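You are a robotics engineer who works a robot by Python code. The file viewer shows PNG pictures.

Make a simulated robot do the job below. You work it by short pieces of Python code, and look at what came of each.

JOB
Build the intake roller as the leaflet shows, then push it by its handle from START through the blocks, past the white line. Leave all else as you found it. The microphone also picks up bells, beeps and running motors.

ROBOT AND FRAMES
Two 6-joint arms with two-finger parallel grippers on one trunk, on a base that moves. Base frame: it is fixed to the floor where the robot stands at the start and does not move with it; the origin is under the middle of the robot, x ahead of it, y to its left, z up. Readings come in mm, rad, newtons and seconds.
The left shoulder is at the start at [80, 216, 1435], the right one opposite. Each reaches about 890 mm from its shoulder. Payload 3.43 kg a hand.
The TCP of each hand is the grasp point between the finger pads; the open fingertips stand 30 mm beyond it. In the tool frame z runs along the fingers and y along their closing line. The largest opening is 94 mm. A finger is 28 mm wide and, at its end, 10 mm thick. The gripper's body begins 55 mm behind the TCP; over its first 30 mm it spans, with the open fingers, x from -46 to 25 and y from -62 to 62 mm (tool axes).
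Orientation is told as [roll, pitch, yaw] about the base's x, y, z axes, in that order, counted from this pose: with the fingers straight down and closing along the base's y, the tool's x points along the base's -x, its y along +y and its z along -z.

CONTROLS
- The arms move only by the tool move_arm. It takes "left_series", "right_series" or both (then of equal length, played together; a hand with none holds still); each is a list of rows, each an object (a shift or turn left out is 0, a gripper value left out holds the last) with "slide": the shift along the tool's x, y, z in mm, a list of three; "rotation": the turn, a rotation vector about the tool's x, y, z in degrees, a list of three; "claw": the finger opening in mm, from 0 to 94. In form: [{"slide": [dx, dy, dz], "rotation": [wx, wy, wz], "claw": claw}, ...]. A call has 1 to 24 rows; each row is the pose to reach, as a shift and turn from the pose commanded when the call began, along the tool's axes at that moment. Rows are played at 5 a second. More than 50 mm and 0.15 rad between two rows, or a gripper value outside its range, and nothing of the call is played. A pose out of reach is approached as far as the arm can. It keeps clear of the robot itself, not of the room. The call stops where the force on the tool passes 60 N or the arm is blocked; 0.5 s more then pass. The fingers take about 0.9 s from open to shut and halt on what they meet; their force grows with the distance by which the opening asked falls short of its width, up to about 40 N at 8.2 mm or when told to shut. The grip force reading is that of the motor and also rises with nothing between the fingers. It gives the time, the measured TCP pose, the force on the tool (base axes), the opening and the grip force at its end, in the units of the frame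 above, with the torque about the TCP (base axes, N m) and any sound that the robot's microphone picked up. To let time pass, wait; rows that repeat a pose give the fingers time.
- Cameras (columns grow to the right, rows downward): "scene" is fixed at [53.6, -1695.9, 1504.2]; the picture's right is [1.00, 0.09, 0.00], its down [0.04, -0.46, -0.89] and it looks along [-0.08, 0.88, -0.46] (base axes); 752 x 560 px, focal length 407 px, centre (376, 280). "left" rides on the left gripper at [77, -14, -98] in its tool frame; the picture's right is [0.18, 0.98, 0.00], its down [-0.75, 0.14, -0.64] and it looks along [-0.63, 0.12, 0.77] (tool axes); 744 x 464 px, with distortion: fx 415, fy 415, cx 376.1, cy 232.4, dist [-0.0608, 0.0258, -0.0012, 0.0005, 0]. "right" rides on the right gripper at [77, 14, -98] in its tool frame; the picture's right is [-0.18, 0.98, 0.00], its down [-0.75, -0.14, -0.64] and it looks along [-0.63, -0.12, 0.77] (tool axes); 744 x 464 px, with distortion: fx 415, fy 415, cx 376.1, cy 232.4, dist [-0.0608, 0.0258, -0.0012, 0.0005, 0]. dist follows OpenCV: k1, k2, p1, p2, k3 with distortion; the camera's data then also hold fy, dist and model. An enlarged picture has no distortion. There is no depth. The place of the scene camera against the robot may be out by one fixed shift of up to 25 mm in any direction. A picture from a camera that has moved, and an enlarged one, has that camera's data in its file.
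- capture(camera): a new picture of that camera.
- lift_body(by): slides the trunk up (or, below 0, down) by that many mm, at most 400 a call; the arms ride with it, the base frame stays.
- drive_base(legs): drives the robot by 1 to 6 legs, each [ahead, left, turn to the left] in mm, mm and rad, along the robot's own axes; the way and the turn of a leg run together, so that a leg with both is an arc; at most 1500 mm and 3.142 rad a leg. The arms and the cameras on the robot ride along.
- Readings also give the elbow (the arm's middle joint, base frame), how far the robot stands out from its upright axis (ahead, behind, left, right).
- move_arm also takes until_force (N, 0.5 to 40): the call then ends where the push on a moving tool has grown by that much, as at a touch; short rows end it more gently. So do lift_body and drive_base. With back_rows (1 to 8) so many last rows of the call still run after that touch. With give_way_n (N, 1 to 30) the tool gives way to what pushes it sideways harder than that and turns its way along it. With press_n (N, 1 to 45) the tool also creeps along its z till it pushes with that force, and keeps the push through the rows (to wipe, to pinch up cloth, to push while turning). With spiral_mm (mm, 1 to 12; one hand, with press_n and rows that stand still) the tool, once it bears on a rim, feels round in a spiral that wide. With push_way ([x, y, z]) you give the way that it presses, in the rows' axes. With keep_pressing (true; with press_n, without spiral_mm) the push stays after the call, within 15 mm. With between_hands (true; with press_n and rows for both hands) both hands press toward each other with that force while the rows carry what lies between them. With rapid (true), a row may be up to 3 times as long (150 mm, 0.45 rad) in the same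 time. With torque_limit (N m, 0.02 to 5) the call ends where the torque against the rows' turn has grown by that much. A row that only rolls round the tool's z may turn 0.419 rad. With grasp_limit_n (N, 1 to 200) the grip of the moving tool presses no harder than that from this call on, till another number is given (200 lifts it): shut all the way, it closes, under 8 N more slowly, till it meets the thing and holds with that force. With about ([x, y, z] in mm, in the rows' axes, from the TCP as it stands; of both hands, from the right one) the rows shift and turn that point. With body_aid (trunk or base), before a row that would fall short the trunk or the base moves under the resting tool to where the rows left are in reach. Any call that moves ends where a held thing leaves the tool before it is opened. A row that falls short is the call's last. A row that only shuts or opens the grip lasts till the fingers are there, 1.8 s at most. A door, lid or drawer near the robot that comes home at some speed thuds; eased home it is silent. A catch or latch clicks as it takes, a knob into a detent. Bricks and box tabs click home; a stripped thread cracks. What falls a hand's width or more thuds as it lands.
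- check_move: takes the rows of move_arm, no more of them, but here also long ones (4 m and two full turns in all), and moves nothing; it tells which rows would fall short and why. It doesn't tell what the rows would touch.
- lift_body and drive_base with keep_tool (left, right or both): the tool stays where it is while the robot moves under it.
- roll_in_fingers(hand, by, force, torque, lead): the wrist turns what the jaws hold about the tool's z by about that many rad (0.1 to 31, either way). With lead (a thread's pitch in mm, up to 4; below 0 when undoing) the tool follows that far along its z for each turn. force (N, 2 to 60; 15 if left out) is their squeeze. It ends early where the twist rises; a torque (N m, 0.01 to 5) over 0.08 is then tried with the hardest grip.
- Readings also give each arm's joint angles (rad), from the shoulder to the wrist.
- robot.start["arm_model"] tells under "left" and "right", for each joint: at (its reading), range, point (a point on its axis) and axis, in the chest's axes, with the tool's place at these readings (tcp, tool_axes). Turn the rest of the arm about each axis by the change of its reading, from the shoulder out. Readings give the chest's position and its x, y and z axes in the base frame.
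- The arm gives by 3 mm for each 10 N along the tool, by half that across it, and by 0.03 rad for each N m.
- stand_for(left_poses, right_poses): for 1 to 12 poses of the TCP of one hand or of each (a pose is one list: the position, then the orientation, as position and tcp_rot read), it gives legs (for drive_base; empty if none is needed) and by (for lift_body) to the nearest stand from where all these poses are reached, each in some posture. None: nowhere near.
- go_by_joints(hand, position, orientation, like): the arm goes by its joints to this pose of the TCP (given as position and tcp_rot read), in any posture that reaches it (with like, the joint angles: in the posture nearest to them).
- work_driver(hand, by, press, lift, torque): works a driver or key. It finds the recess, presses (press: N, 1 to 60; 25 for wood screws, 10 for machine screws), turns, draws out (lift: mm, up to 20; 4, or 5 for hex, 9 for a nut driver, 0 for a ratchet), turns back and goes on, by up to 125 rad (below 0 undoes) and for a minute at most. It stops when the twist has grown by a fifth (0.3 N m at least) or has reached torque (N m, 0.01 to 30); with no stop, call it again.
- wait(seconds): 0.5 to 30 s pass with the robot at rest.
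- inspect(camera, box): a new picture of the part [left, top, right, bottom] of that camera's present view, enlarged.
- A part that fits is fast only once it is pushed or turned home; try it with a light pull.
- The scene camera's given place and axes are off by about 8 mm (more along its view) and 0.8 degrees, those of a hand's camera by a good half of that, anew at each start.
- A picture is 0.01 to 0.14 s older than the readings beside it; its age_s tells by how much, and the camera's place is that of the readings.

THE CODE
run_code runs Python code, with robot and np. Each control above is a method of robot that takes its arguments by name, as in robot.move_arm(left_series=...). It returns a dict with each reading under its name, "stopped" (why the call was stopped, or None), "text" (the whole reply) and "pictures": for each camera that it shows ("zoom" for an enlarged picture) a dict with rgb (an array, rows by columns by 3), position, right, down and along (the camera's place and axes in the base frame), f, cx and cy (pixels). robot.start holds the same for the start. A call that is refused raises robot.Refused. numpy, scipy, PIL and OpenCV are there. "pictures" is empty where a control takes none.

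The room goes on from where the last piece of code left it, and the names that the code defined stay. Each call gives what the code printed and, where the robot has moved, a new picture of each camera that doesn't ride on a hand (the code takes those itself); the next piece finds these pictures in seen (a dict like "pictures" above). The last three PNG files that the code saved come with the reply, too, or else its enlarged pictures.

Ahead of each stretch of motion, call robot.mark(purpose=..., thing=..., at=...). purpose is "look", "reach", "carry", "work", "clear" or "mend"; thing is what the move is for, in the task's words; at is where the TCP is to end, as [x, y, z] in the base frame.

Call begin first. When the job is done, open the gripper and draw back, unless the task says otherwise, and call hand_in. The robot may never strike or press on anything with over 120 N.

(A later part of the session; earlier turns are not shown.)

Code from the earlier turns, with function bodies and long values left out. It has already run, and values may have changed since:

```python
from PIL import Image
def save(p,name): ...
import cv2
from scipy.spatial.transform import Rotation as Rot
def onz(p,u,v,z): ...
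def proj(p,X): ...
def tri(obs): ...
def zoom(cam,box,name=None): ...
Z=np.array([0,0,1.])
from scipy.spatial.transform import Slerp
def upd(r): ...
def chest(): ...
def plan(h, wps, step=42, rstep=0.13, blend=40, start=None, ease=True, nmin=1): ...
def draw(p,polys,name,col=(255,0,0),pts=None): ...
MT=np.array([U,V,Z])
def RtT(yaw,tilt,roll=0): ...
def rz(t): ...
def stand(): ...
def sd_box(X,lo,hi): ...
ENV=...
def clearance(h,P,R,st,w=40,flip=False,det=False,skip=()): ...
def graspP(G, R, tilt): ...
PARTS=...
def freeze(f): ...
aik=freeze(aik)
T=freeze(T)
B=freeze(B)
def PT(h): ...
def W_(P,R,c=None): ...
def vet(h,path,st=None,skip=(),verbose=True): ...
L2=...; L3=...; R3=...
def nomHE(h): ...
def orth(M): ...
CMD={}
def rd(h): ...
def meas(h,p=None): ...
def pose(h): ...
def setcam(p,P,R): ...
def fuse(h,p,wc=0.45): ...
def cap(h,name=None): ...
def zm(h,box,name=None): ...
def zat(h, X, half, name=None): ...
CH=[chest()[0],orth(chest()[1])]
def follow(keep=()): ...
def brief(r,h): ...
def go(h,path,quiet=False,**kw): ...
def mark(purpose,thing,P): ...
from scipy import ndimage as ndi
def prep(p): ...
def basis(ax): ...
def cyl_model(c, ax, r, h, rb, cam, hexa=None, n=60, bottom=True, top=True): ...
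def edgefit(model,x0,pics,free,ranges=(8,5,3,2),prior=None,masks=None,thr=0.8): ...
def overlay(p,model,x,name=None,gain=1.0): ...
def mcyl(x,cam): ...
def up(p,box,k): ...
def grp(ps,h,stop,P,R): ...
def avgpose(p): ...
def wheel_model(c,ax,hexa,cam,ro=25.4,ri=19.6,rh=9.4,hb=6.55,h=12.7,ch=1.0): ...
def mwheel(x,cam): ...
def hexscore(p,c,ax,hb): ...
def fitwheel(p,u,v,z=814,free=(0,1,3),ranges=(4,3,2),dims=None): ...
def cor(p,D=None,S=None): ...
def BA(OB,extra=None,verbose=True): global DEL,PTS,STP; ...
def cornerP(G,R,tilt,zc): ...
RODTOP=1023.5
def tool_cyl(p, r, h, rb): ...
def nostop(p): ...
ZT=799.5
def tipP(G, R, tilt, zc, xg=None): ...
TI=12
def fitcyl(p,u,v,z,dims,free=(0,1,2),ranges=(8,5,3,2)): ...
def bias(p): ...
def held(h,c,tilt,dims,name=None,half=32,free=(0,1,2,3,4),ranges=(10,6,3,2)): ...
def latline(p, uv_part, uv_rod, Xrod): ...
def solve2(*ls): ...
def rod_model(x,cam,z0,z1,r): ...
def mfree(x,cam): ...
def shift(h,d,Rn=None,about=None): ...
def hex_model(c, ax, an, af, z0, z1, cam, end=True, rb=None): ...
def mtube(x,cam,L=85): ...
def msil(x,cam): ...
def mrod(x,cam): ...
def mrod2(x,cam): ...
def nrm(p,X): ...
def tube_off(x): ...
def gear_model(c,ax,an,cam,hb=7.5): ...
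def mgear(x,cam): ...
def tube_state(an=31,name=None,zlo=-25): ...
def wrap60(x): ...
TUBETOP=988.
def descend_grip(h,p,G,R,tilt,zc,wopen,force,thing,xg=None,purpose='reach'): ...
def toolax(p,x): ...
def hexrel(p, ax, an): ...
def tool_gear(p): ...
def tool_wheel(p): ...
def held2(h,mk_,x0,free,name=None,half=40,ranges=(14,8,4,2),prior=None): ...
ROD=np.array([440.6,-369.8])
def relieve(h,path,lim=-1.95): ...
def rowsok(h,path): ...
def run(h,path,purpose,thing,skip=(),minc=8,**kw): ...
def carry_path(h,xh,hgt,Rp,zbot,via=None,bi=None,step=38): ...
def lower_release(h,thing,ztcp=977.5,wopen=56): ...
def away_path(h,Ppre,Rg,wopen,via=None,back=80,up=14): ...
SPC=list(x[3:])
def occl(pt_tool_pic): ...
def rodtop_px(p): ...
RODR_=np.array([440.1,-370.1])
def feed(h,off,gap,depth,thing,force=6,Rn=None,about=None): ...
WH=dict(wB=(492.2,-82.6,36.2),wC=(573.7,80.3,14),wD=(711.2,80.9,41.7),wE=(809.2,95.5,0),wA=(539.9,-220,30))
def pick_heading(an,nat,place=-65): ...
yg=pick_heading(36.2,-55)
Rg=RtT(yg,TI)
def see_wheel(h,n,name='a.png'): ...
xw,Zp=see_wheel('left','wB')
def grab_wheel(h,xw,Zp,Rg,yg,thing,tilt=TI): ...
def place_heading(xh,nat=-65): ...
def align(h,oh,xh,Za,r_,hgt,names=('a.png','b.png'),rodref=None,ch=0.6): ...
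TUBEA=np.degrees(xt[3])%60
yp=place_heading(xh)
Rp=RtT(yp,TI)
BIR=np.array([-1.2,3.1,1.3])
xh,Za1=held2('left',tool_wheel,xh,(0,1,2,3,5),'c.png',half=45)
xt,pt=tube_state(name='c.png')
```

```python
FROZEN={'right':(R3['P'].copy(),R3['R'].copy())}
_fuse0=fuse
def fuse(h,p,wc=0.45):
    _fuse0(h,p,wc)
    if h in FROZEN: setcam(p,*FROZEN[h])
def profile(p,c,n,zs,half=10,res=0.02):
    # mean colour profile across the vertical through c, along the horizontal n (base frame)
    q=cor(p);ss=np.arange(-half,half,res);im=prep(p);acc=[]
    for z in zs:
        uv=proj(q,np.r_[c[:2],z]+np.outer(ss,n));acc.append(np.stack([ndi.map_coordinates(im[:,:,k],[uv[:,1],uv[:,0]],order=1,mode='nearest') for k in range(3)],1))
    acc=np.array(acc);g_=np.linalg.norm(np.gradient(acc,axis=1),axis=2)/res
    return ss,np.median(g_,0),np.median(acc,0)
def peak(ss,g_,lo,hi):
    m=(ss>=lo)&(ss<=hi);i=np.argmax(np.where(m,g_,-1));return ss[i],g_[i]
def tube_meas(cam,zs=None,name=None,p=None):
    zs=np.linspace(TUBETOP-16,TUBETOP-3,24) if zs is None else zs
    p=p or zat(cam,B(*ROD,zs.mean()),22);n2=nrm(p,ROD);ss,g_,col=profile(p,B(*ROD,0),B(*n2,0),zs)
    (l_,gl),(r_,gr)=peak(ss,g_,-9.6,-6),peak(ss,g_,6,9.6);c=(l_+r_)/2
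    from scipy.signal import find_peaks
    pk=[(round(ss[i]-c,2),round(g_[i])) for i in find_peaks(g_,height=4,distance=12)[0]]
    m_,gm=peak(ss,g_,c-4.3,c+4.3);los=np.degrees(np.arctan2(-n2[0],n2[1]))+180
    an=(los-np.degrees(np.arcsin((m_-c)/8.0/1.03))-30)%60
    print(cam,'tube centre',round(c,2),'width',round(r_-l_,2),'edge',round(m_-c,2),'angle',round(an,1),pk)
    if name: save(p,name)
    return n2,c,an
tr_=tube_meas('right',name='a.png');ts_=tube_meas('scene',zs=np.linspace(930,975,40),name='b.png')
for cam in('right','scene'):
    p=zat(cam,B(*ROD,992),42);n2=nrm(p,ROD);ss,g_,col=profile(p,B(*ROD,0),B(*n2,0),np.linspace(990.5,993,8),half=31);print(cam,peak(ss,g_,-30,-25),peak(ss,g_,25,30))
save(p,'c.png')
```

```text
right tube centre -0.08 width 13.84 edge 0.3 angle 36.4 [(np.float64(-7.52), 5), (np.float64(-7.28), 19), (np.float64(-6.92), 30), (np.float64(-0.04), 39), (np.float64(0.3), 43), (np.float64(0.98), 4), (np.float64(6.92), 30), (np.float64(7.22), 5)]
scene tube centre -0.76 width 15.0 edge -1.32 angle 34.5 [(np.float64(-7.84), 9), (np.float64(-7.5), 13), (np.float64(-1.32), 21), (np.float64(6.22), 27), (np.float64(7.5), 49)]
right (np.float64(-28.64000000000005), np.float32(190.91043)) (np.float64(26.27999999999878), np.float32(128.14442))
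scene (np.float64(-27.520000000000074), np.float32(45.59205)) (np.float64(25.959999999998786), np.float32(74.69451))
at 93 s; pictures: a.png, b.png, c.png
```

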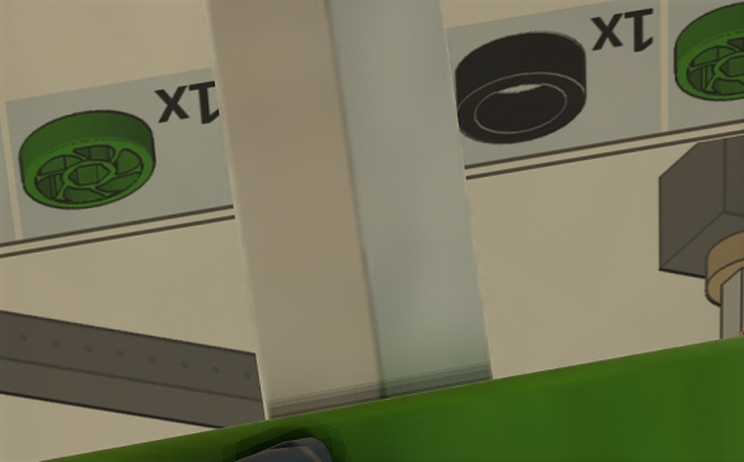

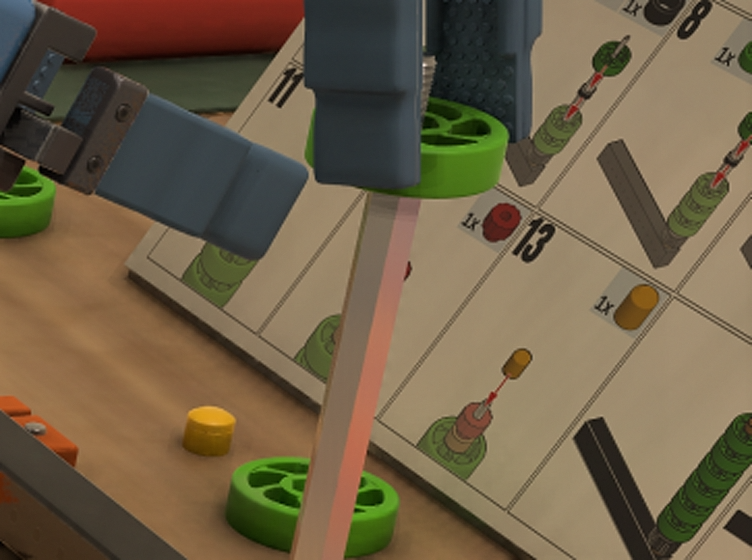

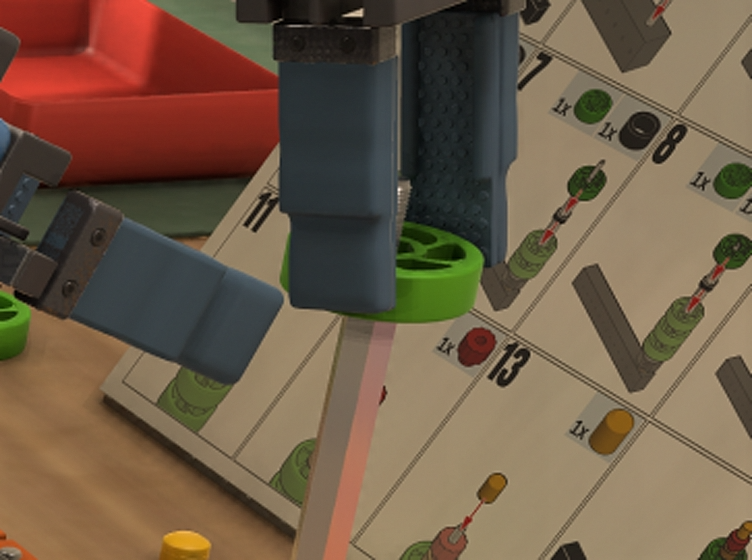

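```python
p=zat('right',B(*ROD,992),36);n2=nrm(p,ROD);nb=B(*n2,0);c=B(*ROD,0)
draw(p,[[c+nb*s_+Z*985,c+nb*s_+Z*1005] for s_ in(-27,27)]+[[c+nb*s_+Z*970,c+nb*s_+Z*988] for s_ in(-7,7)]+[[c+nb*-30+Z*988,c+nb*30+Z*988]],'a.png')
ss,g_,col=profile(p,c,nb,np.linspace(992,994.5,8),half=31)
for i in range(0,len(ss),10):
    if 25<abs(ss[i])<29.2: print(round(ss[i],1),np.round(np.exp(col[i]/60)-12),round(g_[i]))
```

```text
-29.0 [50. 80. 31.] 8
-28.8 [50. 80. 31.] 33
-28.6 [52. 79. 33.] 26
-28.4 [52. 78. 33.] 38
-28.2 [49. 71. 31.] 15
-28.0 [57. 61. 33.] 105
-27.8 [109.  76.  48.] 85
-27.6 [119.  81.  48.] 173
-27.4 [114. 130.  68.] 69
-27.2 [ 98. 134.  61.] 45
-27.0 [ 92. 130.  54.] 33
-26.8 [ 87. 125.  49.] 25
-26.6 [ 83. 123.  45.] 18
-26.4 [ 81. 121.  42.] 18
-26.2 [ 78. 118.  40.] 14
-26.0 [ 75. 116.  38.] 18
-25.8 [ 72. 113.  36.] 16
-25.6 [ 70. 111.  35.] 12
-25.4 [ 68. 109.  34.] 13
-25.2 [ 67. 107.  32.] 13
-25.0 [ 65. 104.  31.] 17
25.2 [ 74. 107.  43.] 19
25.4 [ 77. 108.  46.] 16
25.6 [ 79. 110.  49.] 22
25.8 [ 85. 113.  53.] 37
26.0 [ 92. 118.  60.] 45
26.2 [101. 120.  70.] 42
26.4 [64. 69. 46.] 273
26.6 [55. 53. 42.] 81
26.8 [66. 62. 52.] 126
27.0 [54. 51. 42.] 27
27.2 [52. 50. 42.] 65
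27.4 [52. 50. 43.] 53
27.6 [58. 54. 43.] 14
27.8 [116. 109.  91.] 145
28.0 [151. 143. 119.] 32
28.2 [155. 146. 121.] 2
28.4 [155. 147. 121.] 1
28.6 [155. 146. 121.] 1
28.8 [155. 146. 121.] 1
29.0 [155. 146. 121.] 1
29.2 [155. 146. 121.] 1
at 93 s; pictures: a.png
```

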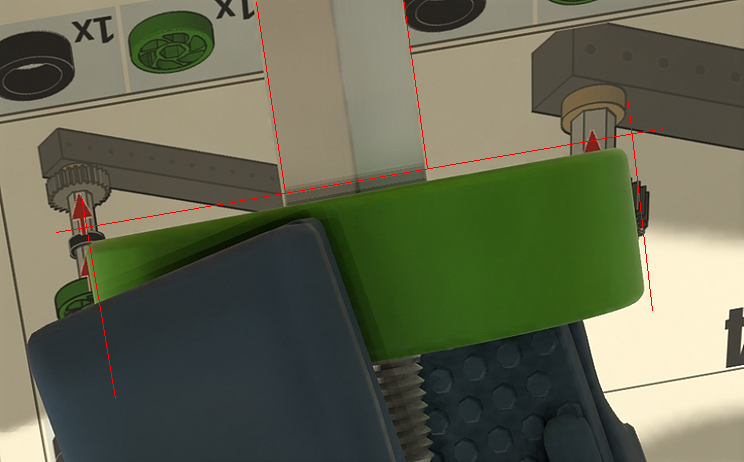

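```python
TUBETOP=989.3;TUBEA=36.0
P,R=PT('left');Rn=rz(np.radians(-4.0))@R
def feed(h,off,gap,depth,thing,force=6,Rn=None,about=None,lift=0):
    P0_,Rn=shift(h,[-off[0]*.85,-off[1]*.85,0],Rn,about)
    zs=([-lift] if lift else [])+[0.3*gap-lift*.5,gap-0.2]+[gap+k for k in(1,2.4,4.2,6.5,9.5,13,17,21) if k<=depth+1.5]
    mark('carry',thing,B(*(P0_-[0,0,zs[-1]])))
    r=go(h,[W_(P0_+np.array([0,0,-z]),Rn,0) for z in zs],until_force=force)
    if r['stopped'] or np.linalg.norm(r[h+'_wrist_force'])>4: raise SystemExit
feed('left',[-0.1,-0.55],0.2,15,'first wheel',Rn=Rn,about=xh[:3],lift=1.0)
lower_release('left','first wheel',ztcp=971,wopen=68)
zoom('scene',[510,225,580,285],'b.png')
for n in('spf1','spf2'):
    for y in(-90,-70,-50,-30):
        R=RtT(y,16);o=clearance('left',tipP(PARTS[n],R,16,800),R,stand(),40,det=True);print(n,y,round(o[2]),round(o[1],2),{k:round(v) for k,v in o[3].items() if v<40})
for t in(12,16,20,24):
    for y in(-80,-60,-45):
        R=RtT(y,t);o=clearance('left',tipP((828,-3),R,t,800),R,stand(),40,det=True);print('spB',t,y,round(o[2]),round(o[1],2),{k:round(v) for k,v in o[3].items() if v<40})
for n in('spf1','spf2','wA','cap'):
    for y in(-60,-30,0):
        R=RtT(y,8);o=clearance('right',tipP(PARTS[n],R,8,800),R,stand(),40,det=True);print('right',n,y,round(o[2]),round(o[1],2),{k:round(v) for k,v in o[3].items() if v<40})
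```

```text
left t 94.7 stop None | meas [ 443.1 -369.3 1007.7] meas-cmd [ 0.9  0.6 -1.4] [0.  0.1 0.5] F [ 0.1  0.4 -0.7] w 52.7 gf 21.9
left t 95.8 stop None | meas [ 443.5 -370.   970.6] meas-cmd [ 1.3 -0.1 -0.4] [0.  0.1 0.5] F [ 0.2  0.9 -0.8] w 52.7 gf 22.1
left t 96.6 stop None | meas [ 443.5 -370.5  970.5] meas-cmd [ 1.3 -0.6 -0.5] [-0. -0. -0.] F [0.3 0.3 0.7] w 67.7 gf 0.0
spf1 -90 30 0.18 {'leaf': 23, 'prop': 28, 'table': 34}
spf1 -70 23 0.18 {'leaf': 25, 'prop': 31, 'table': 34}
spf1 -50 22 0.18 {'leaf': 27, 'prop': 34, 'table': 34}
spf1 -30 28 0.18 {'leaf': 33, 'prop': 39, 'table': 34}
spf2 -90 64 0.18 {'leaf': 32, 'table': 34}
spf2 -70 57 0.18 {'leaf': 35, 'rail': 40, 'rod': 37, 'table': 34}
spf2 -50 57 0.18 {'leaf': 37, 'rail': 31, 'rod': 22, 'table': 34}
spf2 -30 64 0.18 {'rail': 27, 'rod': 16, 'table': 34}
spB 12 -80 57 0.18 {'leaf': 17, 'table': 35}
spB 12 -60 47 0.18 {'leaf': 11, 'table': 35}
spB 12 -45 42 0.18 {'leaf': 2, 'table': 35}
spB 16 -80 51 0.18 {'leaf': 31, 'table': 34}
spB 16 -60 37 0.18 {'leaf': 20, 'table': 34}
spB 16 -45 30 0.18 {'leaf': 9, 'table': 34}
spB 20 -80 46 0.18 {'table': 33}
spB 20 -60 28 0.18 {'leaf': 31, 'table': 33}
spB 20 -45 18 0.18 {'leaf': 16, 'table': 33}
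spB 24 -80 42 0.18 {'table': 32}
spB 24 -60 20 0.18 {'table': 32}
spB 24 -45 8 0.18 {'leaf': 20, 'table': 32}
right spf1 -60 0 0.32 {'leaf': 23, 'prop': 29, 'table': 35}
right spf1 -30 0 0.34 {'leaf': 29, 'prop': 35, 'table': 35}
right spf1 0 0 0.34 {'rod': 37, 'table': 35}
right spf2 -60 0 0.34 {'leaf': 32, 'rail': 31, 'rod': 17, 'table': 35}
right spf2 -30 0 0.36 {'leaf': 39, 'rail': 24, 'rod': 5, 'table': 35}
right spf2 0 0 0.35 {'rail': 25, 'rod': -10, 'table': 35}
right wA -60 0 0.25 {'leaf': 33, 'prop': 39, 'table': 35}
right wA -30 0 0.28 {'leaf': 40, 'table': 35}
right wA 0 0 0.29 {'table': 35}
right cap -60 0 0.23 {'leaf': 32, 'prop': 38, 'table': 35}
right cap -30 0 0.27 {'leaf': 39, 'table': 35}
right cap 0 0 0.28 {'table': 35}
at 97 s; pictures: scene, b.png
```

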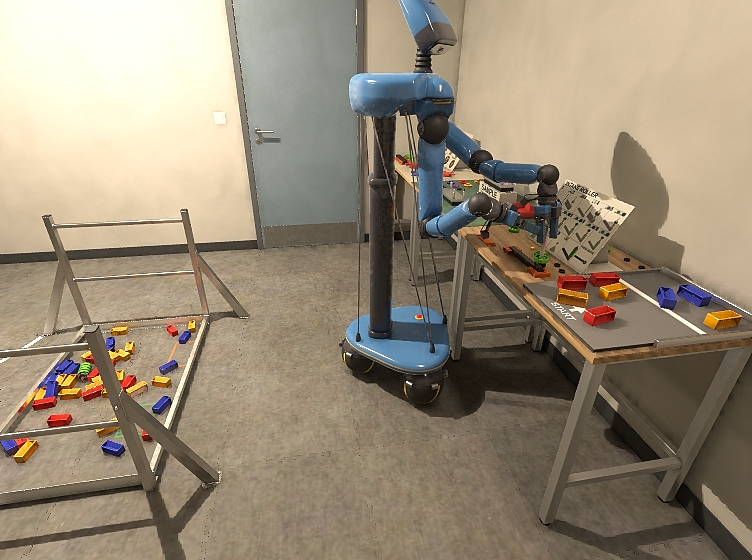

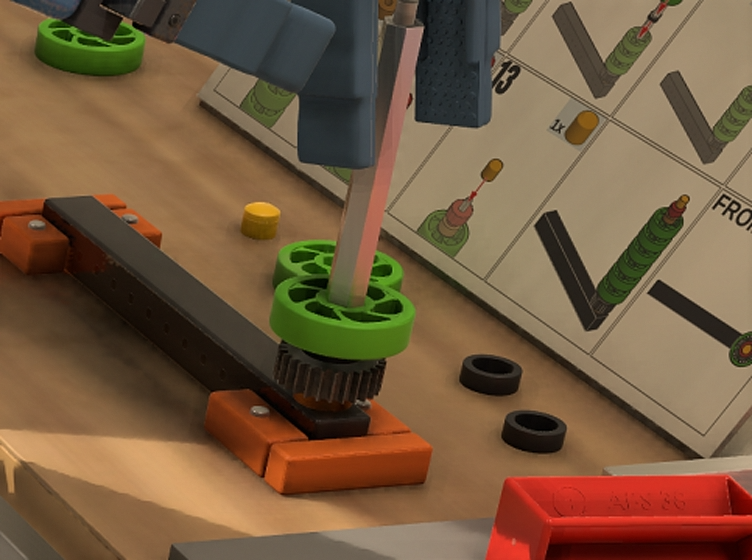

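```python
PARTS.update(spB=(828.3,-3.3,40),spf1=(551.5,-322,40),spf2=(540.3,-372.7,40),nut=(852.5,-82.5,42),b2=(883.8,-137.5,36),wE=(809.2,95.5,70),wD=(711.2,80.9,70),wC=(573.7,80.3,70))
def tiltscan(h,n,st,yaws,tilts=range(8,44,2),pre=32,minc=18):
    for t in tilts:
        best=None
        for y in yaws:
            R=RtT(y,t);G=PARTS[n] if isinstance(n,str) else n
            os_=[clearance(h,tipP(G,R,t,z),R,st,G[2],det=True,skip=() if isinstance(n,str) else('rod',)) for z in((800,800+pre) if isinstance(n,str) else(940,1035))]
            c=min(min(o[3].values()) for o in os_)
            if max(o[2] for o in os_)==0 and min(o[0][3] for o in os_)>.42 and min(o[1] for o in os_)>.04 and c>minc and(best is None or c>best[0]): best=(round(c),t,y)
        if best: return best
st=stand()
for zc in(1240,1200,1170,1140,1100):
    s_=(*st[:3],zc);print(zc,{n:tiltscan('left',n,s_,range(-90,1,10)) for n in('spB','wE','wD','wC','spf1','spf2')},'rod',tiltscan('left',(*ROD,60),s_,[-65]),'obs',round(aik('right',*PT('right'),s_)[1],2))
```

```text
1240 {'spB': (32, 24, -60), 'wE': (35, 8, 0), 'wD': (35, 8, -90), 'wC': (33, 16, -20), 'spf1': (30, 16, -50), 'spf2': (31, 28, -70)} rod (145, 8, -65) obs 0.16
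1200 {'spB': (23, 18, -60), 'wE': (35, 8, 0), 'wD': None, 'wC': (19, 36, -20), 'spf1': (34, 14, -30), 'spf2': (32, 24, -70)} rod (145, 8, -65) obs 0.11
1170 {'spB': (30, 18, -70), 'wE': (35, 8, 0), 'wD': None, 'wC': None, 'spf1': (33, 12, -30), 'spf2': (33, 22, -80)} rod (145, 8, -65) obs 0.08
1140 {'spB': (24, 16, -70), 'wE': (35, 8, 0), 'wD': None, 'wC': None, 'spf1': (32, 10, -30), 'spf2': (33, 20, -70)} rod (145, 8, -65) obs 0.05
1100 {'spB': (19, 14, -70), 'wE': (32, 8, -90), 'wD': None, 'wC': None, 'spf1': (28, 8, -40), 'spf2': (34, 18, -70)} rod (147, 12, -65) obs 0.03
at 97 s; pictures: none, as the robot has not moved
```

```python
s_=(*st[:3],1225);print({n:tiltscan('left',n,s_,range(-90,1,10)) for n in('spB','wE','wD','wC','spf1','spf2')})
BI=np.array([-0.8,0.2,0.5]);BIR=np.array([-0.3,0.5,1.0])
def lift(by,keep=None,purpose='reach',thing='',hand='left',**kw):
    mark(purpose,thing,CMD[hand][0]+(0 if keep in(hand,'both') else np.array([0,0,by])))
    r=upd(robot.lift_body(by=float(by),**({'keep_tool':keep} if keep else {}),**kw))
    cp,cR=chest()
    for h in CMD:
        if keep in(h,'both'): print('kept',h,T(meas(h)[0]-CMD[h][0]))
        else: CMD[h]=(CMD[h][0]+np.array([0,0,by]),CMD[h][1])
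    CH[0],CH[1]=cp,orth(cR);brief(r,hand);print('stand',stand());return r
Rg=RtT(-62,22);Pmid=np.array([735,105,975.])
path=away_path('left',Pmid,RtT(-55,22),44,via=[(560,-60,975)])
run('left',path,'reach','second spacer')
lift(1225-stand()[3],'right','reach','second spacer')
FROZEN.pop('right');p=cap('right');FROZEN['right']=(p['P'].copy(),p['R'].copy())
L12=cap('left','a.png');tube_meas('right');None
```

```text
{'spB': (29, 22, -60), 'wE': (35, 8, 0), 'wD': (32, 8, -90), 'wC': (20, 20, -10), 'spf1': (27, 14, -60), 'spf2': (32, 26, -70)}
left 16 rows; joint margin 0.06 (5, '[-0.66  0.53  1.69  0.03 -1.95 -0.11]') reach viol 0 {'leaf': (24, 11), 'rod': (10, 0)}
left t 100.3 stop None | meas [733.7 105.9 976.3] meas-cmd [-1.3  0.9  1.3] [0.3 0.2 0.2] F [-0.5 -0.8 -0.3] w 43.6 gf 0.0
kept right [-2.   0.3  2.2]
left t 102.1 stop None | meas [734.  106.8 891.3] meas-cmd [-1.   1.8  1.5] [0.3 0.2 0.3] F [ 1.6  0.1 -0.9] w 43.6 gf 0.0
stand [  37.8   87.7   -0.3 1226.2]
right tube centre -0.19 width 14.18 edge 0.07 angle 38.1 [(np.float64(-7.09), 228), (np.float64(-6.79), 46), (np.float64(0.07), 36), (np.float64(0.37), 36), (np.float64(0.61), 14), (np.float64(7.09), 324)]
at 102 s; pictures: scene, a.png
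```

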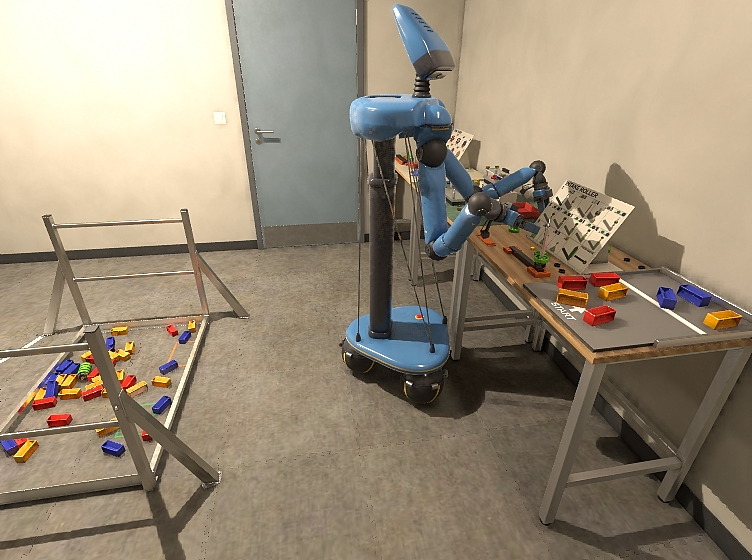

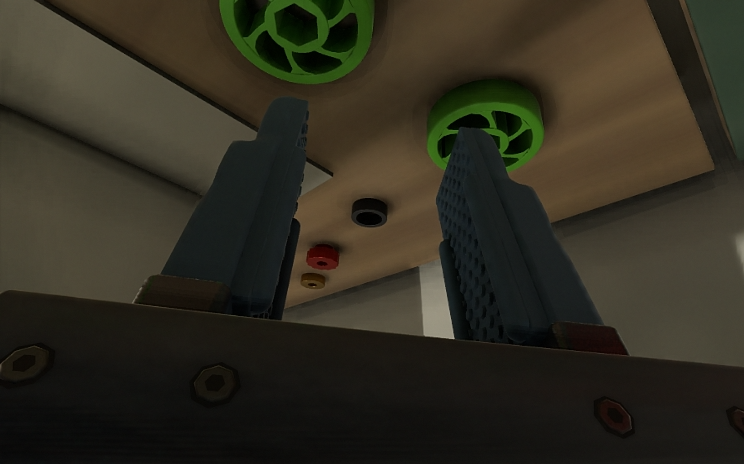

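```python
CMD['right']=meas('right')
TS=22;Ppre=tipP(PARTS['spB'],Rg,TS,826)+BI+np.array([-6,12,0])
run('left',plan('left',[W_(np.array([785,70,878]),RtT(-60,22),44),W_(Ppre,Rg,42)],step=30),'reach','second spacer')
def see_cyl(h,G,dims,name='a.png',half=45):
    z=ZT+dims[1];p=zat(h,B(G[0],G[1],z),half);q=cor(p);im=prep(p);best=None
    for du in np.arange(-9,9.1,.75):
        for dv in np.arange(-9,9.1,.75):
            Pm,Tm=cyl_model(B(G[0]+du,G[1]+dv,z),Z,*dims,q['position'],n=30);uv=proj(q,Pm);tv=proj(q,Pm+.1*Tm)-uv;nv=np.c_[-tv[:,1],tv[:,0]];nv/=np.linalg.norm(nv,axis=1)[:,None]
            A_,B_=uv+3.5*nv,uv-3.5*nv;g_=np.linalg.norm(np.stack([ndi.map_coordinates(im[:,:,k],[A_[:,1],A_[:,0]],order=1,mode='nearest')-ndi.map_coordinates(im[:,:,k],[B_[:,1],B_[:,0]],order=1,mode='nearest') for k in range(3)]),axis=0)
            sc=np.log(g_+3).sum()
            if best is None or sc>best[0]: best=(sc,du,dv)
    x,e=edgefit(mcyl,np.r_[G[0]+best[1],G[1]+best[2],z,dims],[p],(0,1,2),ranges=(6,4,2));print(np.round(x,2).tolist(),'err',round(e,2),'bias',bias(p))
    overlay(p,mcyl,x,name,1.8);return x,p
x,Zp=see_cyl('left',PARTS['spB'],SPC)
```

```text
left 6 rows; joint margin 0.22 (0, '[ 0.08  0.63  1.44  0.27 -1.79 -0.68]') reach viol 0 {'leaf': (39, 5), 'nb': (30, 0)}
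left t 103.8 stop None | meas [816.6  15.1 859.9] meas-cmd [-2.9  2.6  0.5] [ 0.3 -0.1  0.3] F [0.4 0.4 0.5] w 41.8 gf 0.1
[829.22, -4.0, 808.79, 11.88, 8.3, 8.71] err 0.35 bias [ 1.4 -1.3  0.1]
at 104 s; pictures: scene, a.png
```

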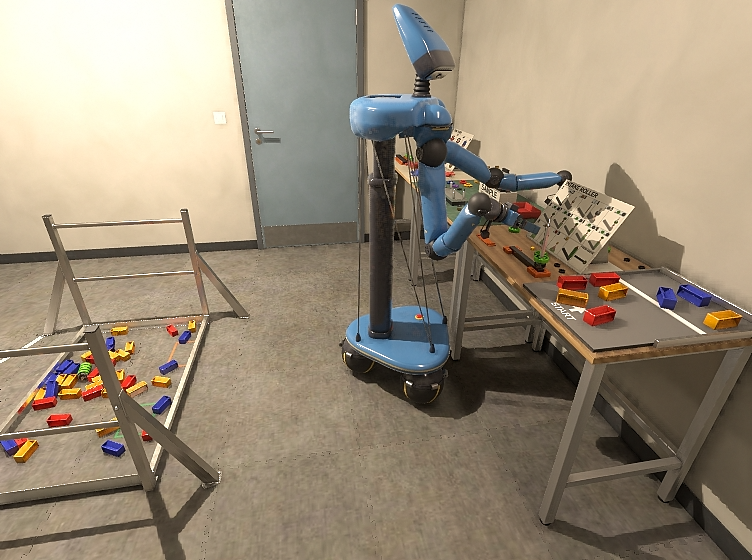

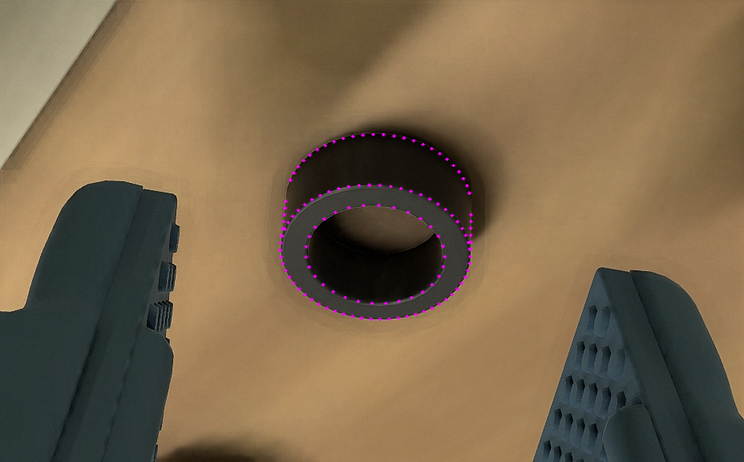

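```python
Pg=descend_grip('left',Zp,x[:2],Rg,TS,x[2]-8.5+0.1,36,15,'second spacer',xg=8.3)
c0=Rg.T@(x[:3]-(Pg-bias(Zp)));c0[1]=-.3
xh,p=held('left',c0,TS,SPC,'a.png',free=(0,1,2,3))
Pu=Pg+np.array([-6,12,22]);mark('carry','second spacer',B(*Pu));go('left',plan('left',[W_(Pg+[0,0,8],Rg,0),W_(Pu,Rg,0)],step=14,blend=8))
xh,p=held('left',xh[:3],TS,SPC,'b.png',free=(0,1,2,3))
```

```text
left t 107.4 stop None | meas [828.6  -1.5 835.5] meas-cmd [-1.   2.   2.1] [ 0.2 -0.   0.2] F [-0.2 -0.7  0.1] w 23.5 gf 11.8
in tool [8.53, -0.26, 23.59] lean [21.5, 0.0] [11.88, 8.3, 8.71] err 0.51
left t 109.5 stop None | meas [822.5   8.8 856.2] meas-cmd [-1.1  0.3  0.7] [0.2 0.1 0.3] F [-0.6 -0.6 -1. ] w 23.5 gf 11.9
in tool [8.61, -0.3, 23.47] lean [21.4, 0.0] [11.88, 8.3, 8.71] err 0.41
at 110 s; pictures: scene, a.png, b.png
```

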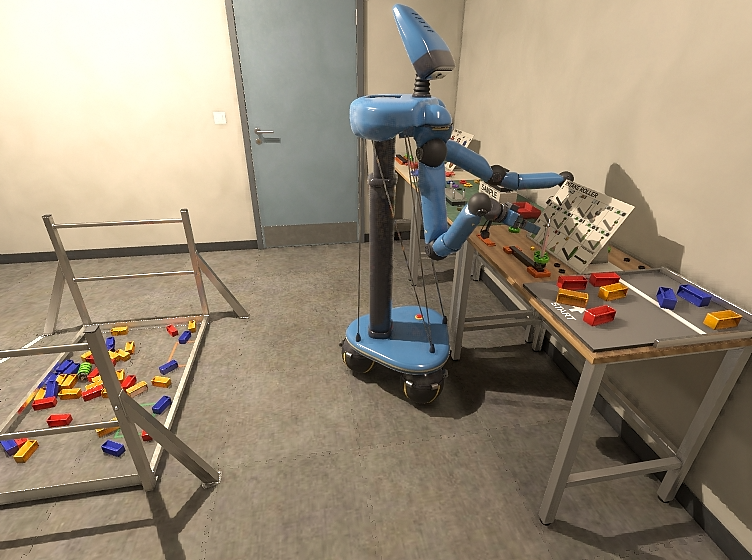

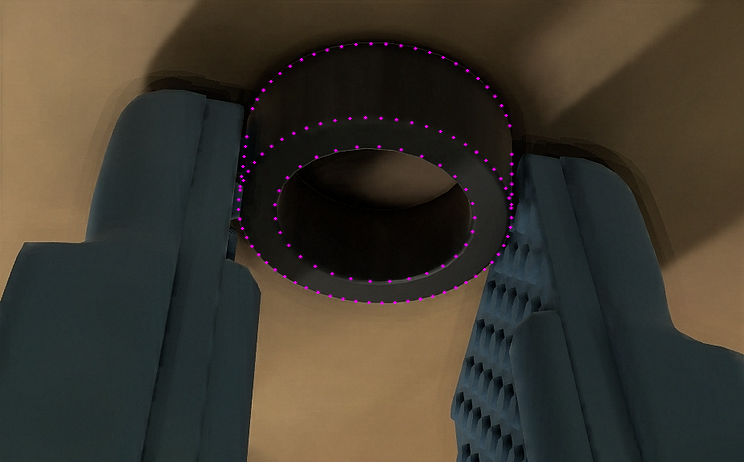

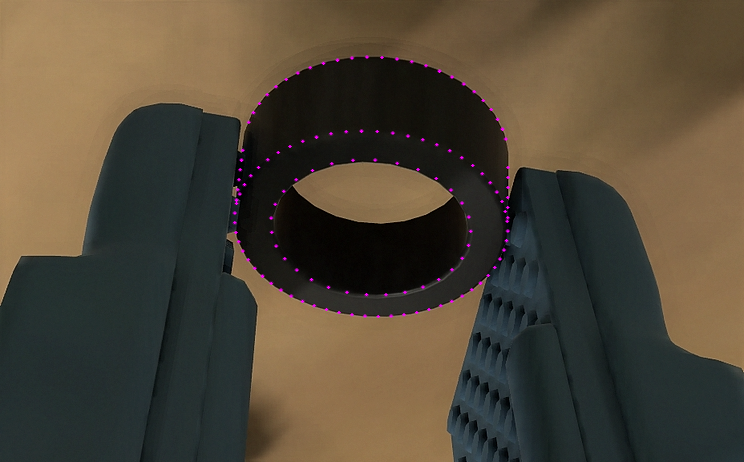

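```python
def carry_path(h,xh,hgt,Rp,zbot,via=None,bi=None,step=38,up=30):
    P,R=PT(h);bi=BIR if bi is None else bi
    Pf=np.r_[ROD,zbot+hgt]-Rp@xh[:3]+bi;Pt=Pf.copy();Pt[2]+=RODTOP+7-zbot
    last=np.array(via[-1],float) if via else P
    dirn=(last-Pt)[:2];dirn/=np.linalg.norm(dirn);sl=Slerp([0,1],Rot.from_matrix(np.array([R,Rp])));n=len(via or [])
    wps=([W_(P+np.array([0,0,up]),R)] if up else [])+[W_(np.array(v,float),sl((i+1)/(n+1)).as_matrix()) for i,v in enumerate(via or [])]+[W_(Pt+np.r_[dirn*70,12],Rp),W_(Pt+np.r_[0,0,5],Rp)]
    p1=plan(h,wps,blend=45,step=step);p2=plan(h,[W_(Pf,Rp)],step=16,start=p1[-1][:2])
    return relieve(h,p1)+p2
def align2(h,oh,xh,Za,r_,hgt,ch=0.6,zs=None):
    n2,c,an=tube_meas(oh,zs=zs)
    return align(h,oh,xh,Za,r_,hgt,rodref=ROD+n2*c,ch=ch)
Rp=RtT(-65,21.5)
run('left',carry_path('left',xh,8.5,Rp,TUBETOP+2.5,via=[(765,100,882),(625,85,905),(530,-110,970)],up=0),'carry','second spacer')
xh,Za1=held('left',xh[:3],21.5,SPC,'c.png',free=(0,1,2,3));off,own,zb=align2('left','right',xh,Za1,11.8,8.5)
```

```text
left 26 rows; joint margin 0.06 (9, '[-0.18  0.36  2.04  0.33 -1.95 -0.45]') reach viol 0 {'rod': (18, 25), 'nb': (-8, 6)}
NOT RUN -8 [np.float64(37.390913276988336), 0.05017594303994982] every row is in reach
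Traceback (most recent call last):
  File "code82", line 13, in <module>
    run('left',carry_path('left',xh,8.5,Rp,TUBETOP+2.5,via=[(765,100,882),(625,85,905),(530,-110,970)],up=0),'carry','second spacer')
    ~~~^^^^^^^^^^^^^^^^^^^^^^^^^^^^^^^^^^^^^^^^^^^^^^^^^^^^^^^^^^^^^^^^^^^^^^^^^^^^^^^^^^^^^^^^^^^^^^^^^^^^^^^^^^^^^^^^^^^^^^^^^^^^^^
  File "code66", line 20, in run
    if c<minc or not ok or 'every row' not in t: print('NOT RUN',c,m,t);raise SystemExit
                                                                        ^^^^^^^^^^^^^^^^
SystemExit
at 110 s; pictures: scene
```

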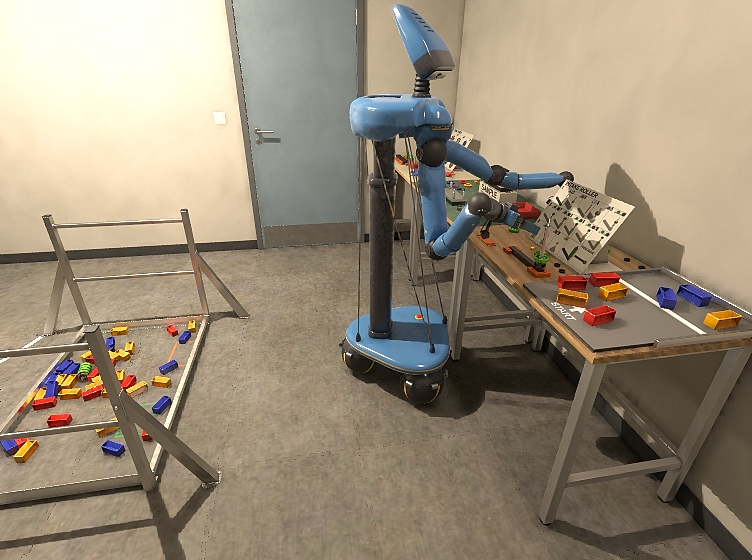

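```python
for n,obs in dict(glass=[(L2,231,32),(L3,233,135)],tray=[(L2,349,25),(L3,392,130)],tray2=[(L2,497,52),(L3,578,147)]).items():
    X,e=tri([(cor(p),u,v) for p,u,v in obs]);print(n,T(X),e)
print([T(onz(cor(L3),u,v,810)) for u,v in((30,120),(33,45),(197,2))])
zoom('scene',[455,175,545,240],'a.png')
def elbows(h,path):
    for i,(P,R,c) in enumerate(path):
        q,mar,viol,S_,E,Wr,fd,ud=aik(h,T(P),MT@R,stand())
        if i%2==0: print(i,T(P),'elbow',E,'fore',Wr-290*fd)
path=carry_path('left',xh,8.5,Rp,TUBETOP+2.5,via=[(765,100,900),(640,85,960),(540,-110,1000)],up=0);vet('left',path);elbows('left',path[:14])
```

```text
glass [609.3 205.7 810.5] [0.3 0.3]
tray [687.5 236.4 834.1] [0.1 0.1]
tray2 [811.7 239.7 835.8] [0.7 0.7]
[array([516.1, 204.6, 810. ]), array([527.9, 243.9, 810. ]), array([592.8, 273.5, 810. ])]
left 26 rows; joint margin 0.06 (17, '[-0.73  0.8   1.71  0.06 -1.95 -0.07]') reach viol 0 {'leaf': (43, 1), 'rod': (18, 25), 'nb': (0, 7)}
0 [813.5  24.3 863.1] elbow [ 471.8  183.3 1033.5] fore [ 504.1  173.7 1002. ]
2 [775.6  79.5 891.3] elbow [440.8 214.7 983.2] fore [480.2 206.2 960.8]
4 [719.8  94.6 921.7] elbow [402.5 230.4 944.4] fore [445.9 222.5 930.9]
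6 [655.9  82.9 952.2] elbow [364.6 233.4 917.4] fore [409.4 224.4 912. ]
8 [613.7  33.8 970.5] elbow [345.1 215.  909. ] fore [388.8 200.4 907.7]
10 [580.6 -30.8 983.8] elbow [337.7 182.8 912.6] fore [378.1 160.6 913.3]
12 [548.  -95.4 997.8] elbow [331.9 145.5 922.5] fore [367.7 116.5 924.3]
at 110 s; pictures: a.png
```

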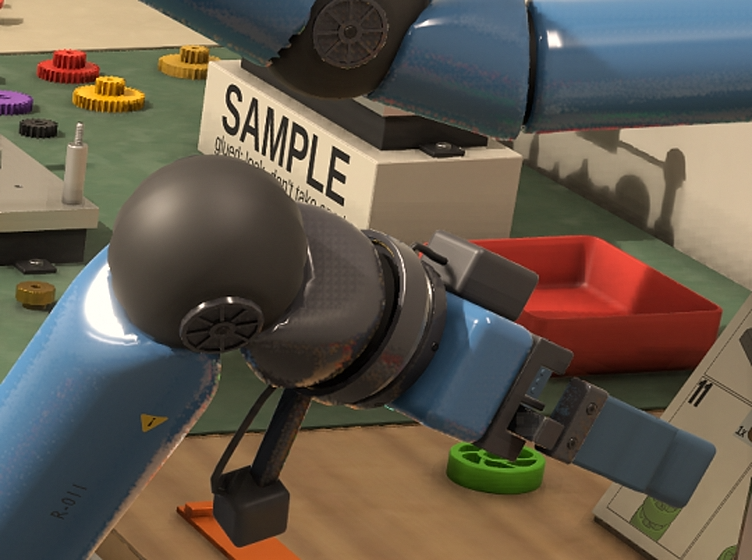

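```python
ENV['nb']=lambda X:np.min([sd_box(X,(505,200,800),(620,350,820)),sd_box(X,(680,230,800),(820,430,838)),sd_box(X,(330,420,800),(935,1200,890)),sd_box(X,(640,500,800),(935,1200,990))],0)
path=carry_path('left',xh,8.5,Rp,TUBETOP+2.5,via=[(765,95,895),(640,70,945),(540,-110,990)],up=0,step=42)
run('left',path,'carry','second spacer')
xh,Za1=held('left',xh[:3],21.5,SPC,'c.png',free=(0,1,2,3));off,own,zb=align2('left','right',xh,Za1,11.8,8.5)
```

```text
left 24 rows; joint margin 0.06 (12, '[-0.52  0.55  1.98  0.19 -1.95 -0.19]') reach viol 0 {'leaf': (43, 1), 'rod': (18, 23)}
left t 114.8 stop None | meas [ 440.9 -368.2 1027.4] meas-cmd [0.6 0.5 1.2] [ 0.2 -0.1  0.2] F [-0.2 -0.   0.5] w 23.5 gf 12.1
in tool [8.62, -0.34, 23.14] lean [22.3, 0.0] [11.88, 8.3, 8.71] err 0.74
right tube centre 0.02 width 13.88 edge 0.22 angle 37.1 [(np.float64(-7.28), 35), (np.float64(-6.94), 41), (np.float64(-0.08), 43), (np.float64(0.22), 46), (np.float64(6.94), 282)]
own-camera offset [-0.49, 1.12] tip r 3.03 two-camera offset [0.24, -0.0] part bottom z 992.6 (pose 993.4 )
at 115 s; pictures: scene, c.png, a.png, b.png
```

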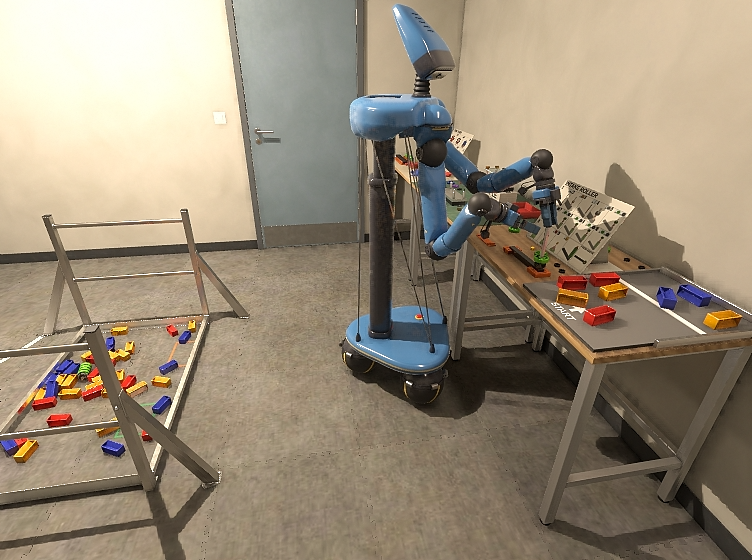

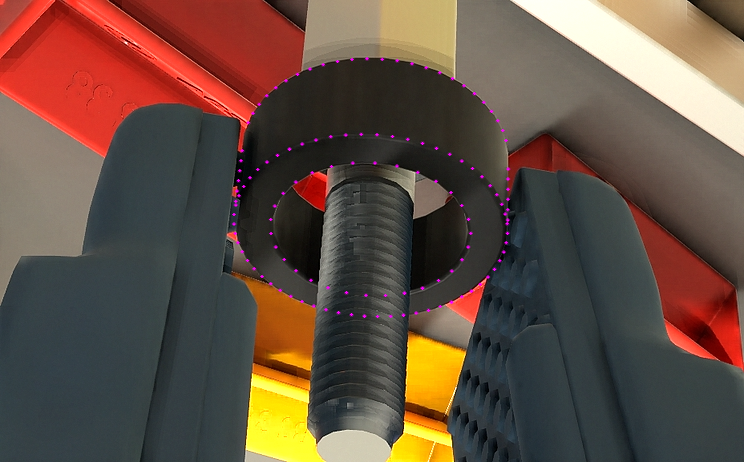

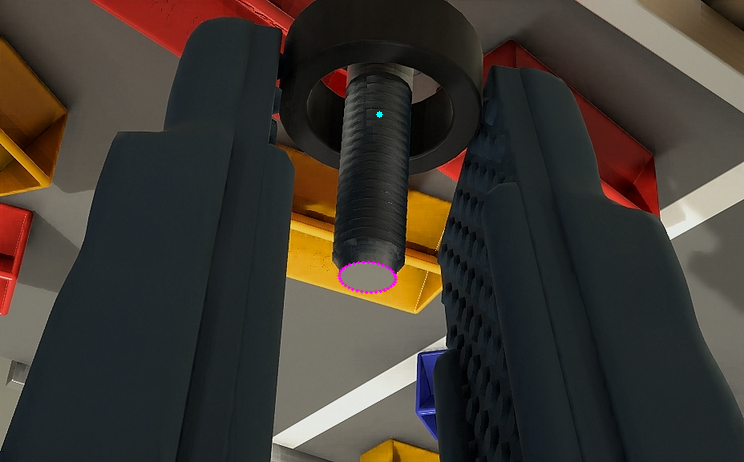

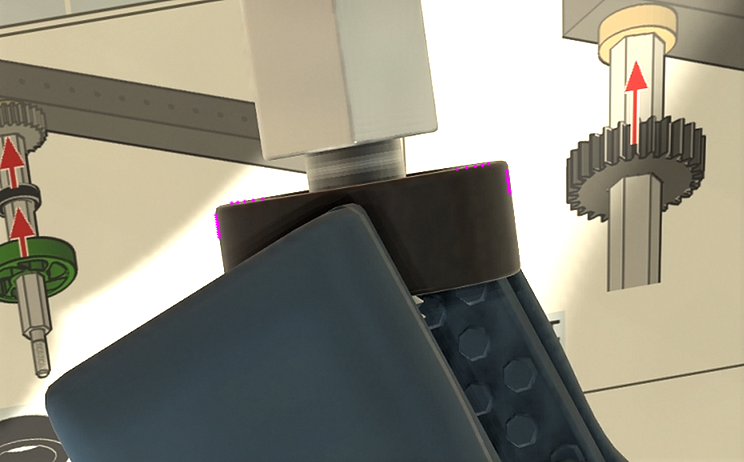

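```python
TUBETOP=989.;TUBEA=37.0
feed('left',off,zb-TUBETOP,9,'second spacer')
lower_release('left','second spacer',ztcp=971.5,wopen=40)
yg=pick_heading(0,-25);print(yg)
Rg=RtT(yg,TI);Ppre=tipP(WH['wE'],Rg,TI,834)+np.array([1.5,-1.5,-.5])
run('left',away_path('left',Ppre,Rg,76,via=[(540,-90,975),(650,85,940)]),'reach','second wheel')
xw,Zp=see_wheel('left','wE');zoom('scene',[510,225,580,285],'b.png');None
```

```text
left t 116.5 stop None | meas [ 439.9 -369.4 1014.4] meas-cmd [-0.2 -0.7  1.1] [ 0.2 -0.1  0.1] F [-0.2 -0.6  0.1] w 23.5 gf 12.2
left t 117.8 stop None | meas [ 441.1 -369.4  970.7] meas-cmd [ 1.  -0.7 -0.8] [ 0.3 -0.   0.2] F [-0.6 -0.9 -0.2] w 23.5 gf 11.7
left t 118.8 stop None | meas [ 441.2 -369.7  971.2] meas-cmd [ 1.1 -1.  -0.3] [ 0.3 -0.   0.2] F [ 0.3 -0.3 -0.1] w 40.0 gf 0.0
-42.0
left 19 rows; joint margin 0.06 (13, '[ 0.02  0.45  1.91  0.32 -1.95 -0.48]') reach viol 0 {'leaf': (37, 14), 'rod': (19, 0)}
left t 123.1 stop None | meas [811.2  96.6 867.1] meas-cmd [0.1 2.9 1.4] [ 0.2  0.1 -0.1] F [ 0.7  0.2 -0.4] w 76.2 gf 0.1
[809.6, 94.07, 812.84, 0.0, 27.35, 22.15, 11.52, 7.49, 15.01] hex 0.1 err 0.46
at 123 s; pictures: scene, a.png, b.png
```

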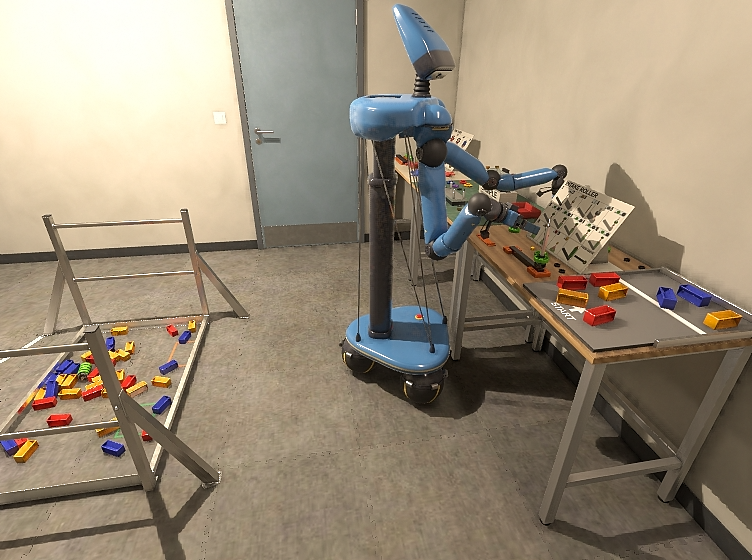

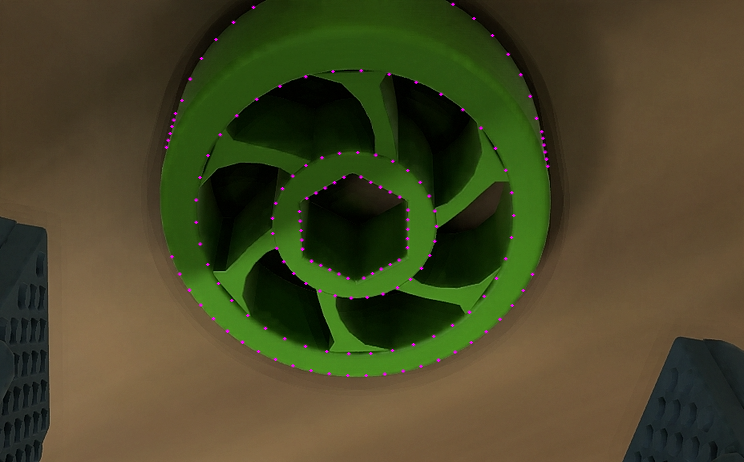

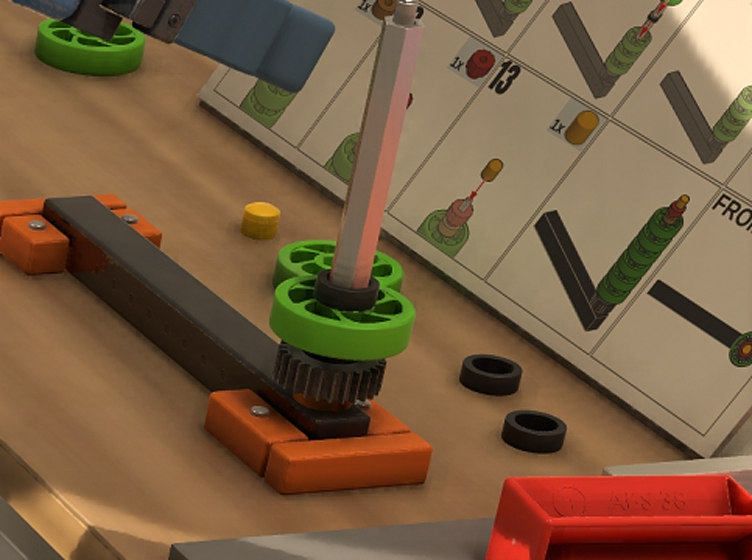

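```python
WD=[27.03,21.89,11.38,7.4,14.75]
xw,Zp=see_wheel('left','wE')
xh,p=grab_wheel('left',xw,Zp,Rg,yg,'second wheel')
a1=tube_meas('right')[2];a2=tube_meas('scene',zs=np.linspace(940,980,40))[2];TUBEA=(2*a1+a2)/3
yp=place_heading(xh);Rp=RtT(yp,np.degrees(xh[3]));print('place heading',yp)
run('left',carry_path('left',xh,14.75,Rp,TUBETOP+2.5,via=[(650,85,935),(540,-110,985)],step=42,bi=np.array([-.4,.5,.3])),'carry','second wheel')
xh,Za1=held2('left',tool_wheel,xh,(0,1,2,3,5),'c.png',half=45);off,own,zb=align2('left','right',xh,Za1,26.9,14.75,ch=1.2)
```

```text
[808.81, 94.61, 814.3, -0.0, 27.03, 21.89, 11.38, 7.4, 14.85] hex 59.9 err 0.5
left t 126.3 stop None | meas [805.5  95.3 833.2] meas-cmd [-1.9  1.1  0.8] [0.3 0.3 0.2] F [-0.2 -0.8  1.4] w 52.6 gf 24.0
in tool [2.91, -0.34, 17.92] lean [11.3, 0.0] hexrel 11.2 [] err 0.43
right tube centre -0.41 width 14.18 edge 0.35 angle 36.2 [(np.float64(-7.09), 243), (np.float64(-6.77), 45), (np.float64(0.07), 37), (np.float64(0.35), 37), (np.float64(7.09), 359)]
scene tube centre -0.66 width 15.0 edge -1.5 angle 35.7 [(np.float64(-7.78), 10), (np.float64(-7.5), 11), (np.float64(-7.24), 8), (np.float64(-1.5), 23), (np.float64(6.3), 26), (np.float64(6.8), 6), (np.float64(7.5), 50)]
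place heading -65.12369963511165
left 23 rows; joint margin 0.06 (12, '[-0.6   0.61  1.92  0.09 -1.95 -0.1 ]') reach viol 0 {'leaf': (41, 2), 'rod': (17, 22)}
NOT RUN 17 [np.float64(40.753071994261575), 0.22000000000000017] every row is in reach
Traceback (most recent call last):
  File "code86", line 6, in <module>
    run('left',carry_path('left',xh,14.75,Rp,TUBETOP+2.5,via=[(650,85,935),(540,-110,985)],step=42,bi=np.array([-.4,.5,.3])),'carry','second wheel')
    ~~~^^^^^^^^^^^^^^^^^^^^^^^^^^^^^^^^^^^^^^^^^^^^^^^^^^^^^^^^^^^^^^^^^^^^^^^^^^^^^^^^^^^^^^^^^^^^^^^^^^^^^^^^^^^^^^^^^^^^^^^^^^^^^^^^^^^^^^^^^^^^^
  File "code66", line 20, in run
    if c<minc or not ok or 'every row' not in t: print('NOT RUN',c,m,t);raise SystemExit
                                                                        ^^^^^^^^^^^^^^^^
SystemExit
at 126 s; pictures: scene, a.png, c.png
```

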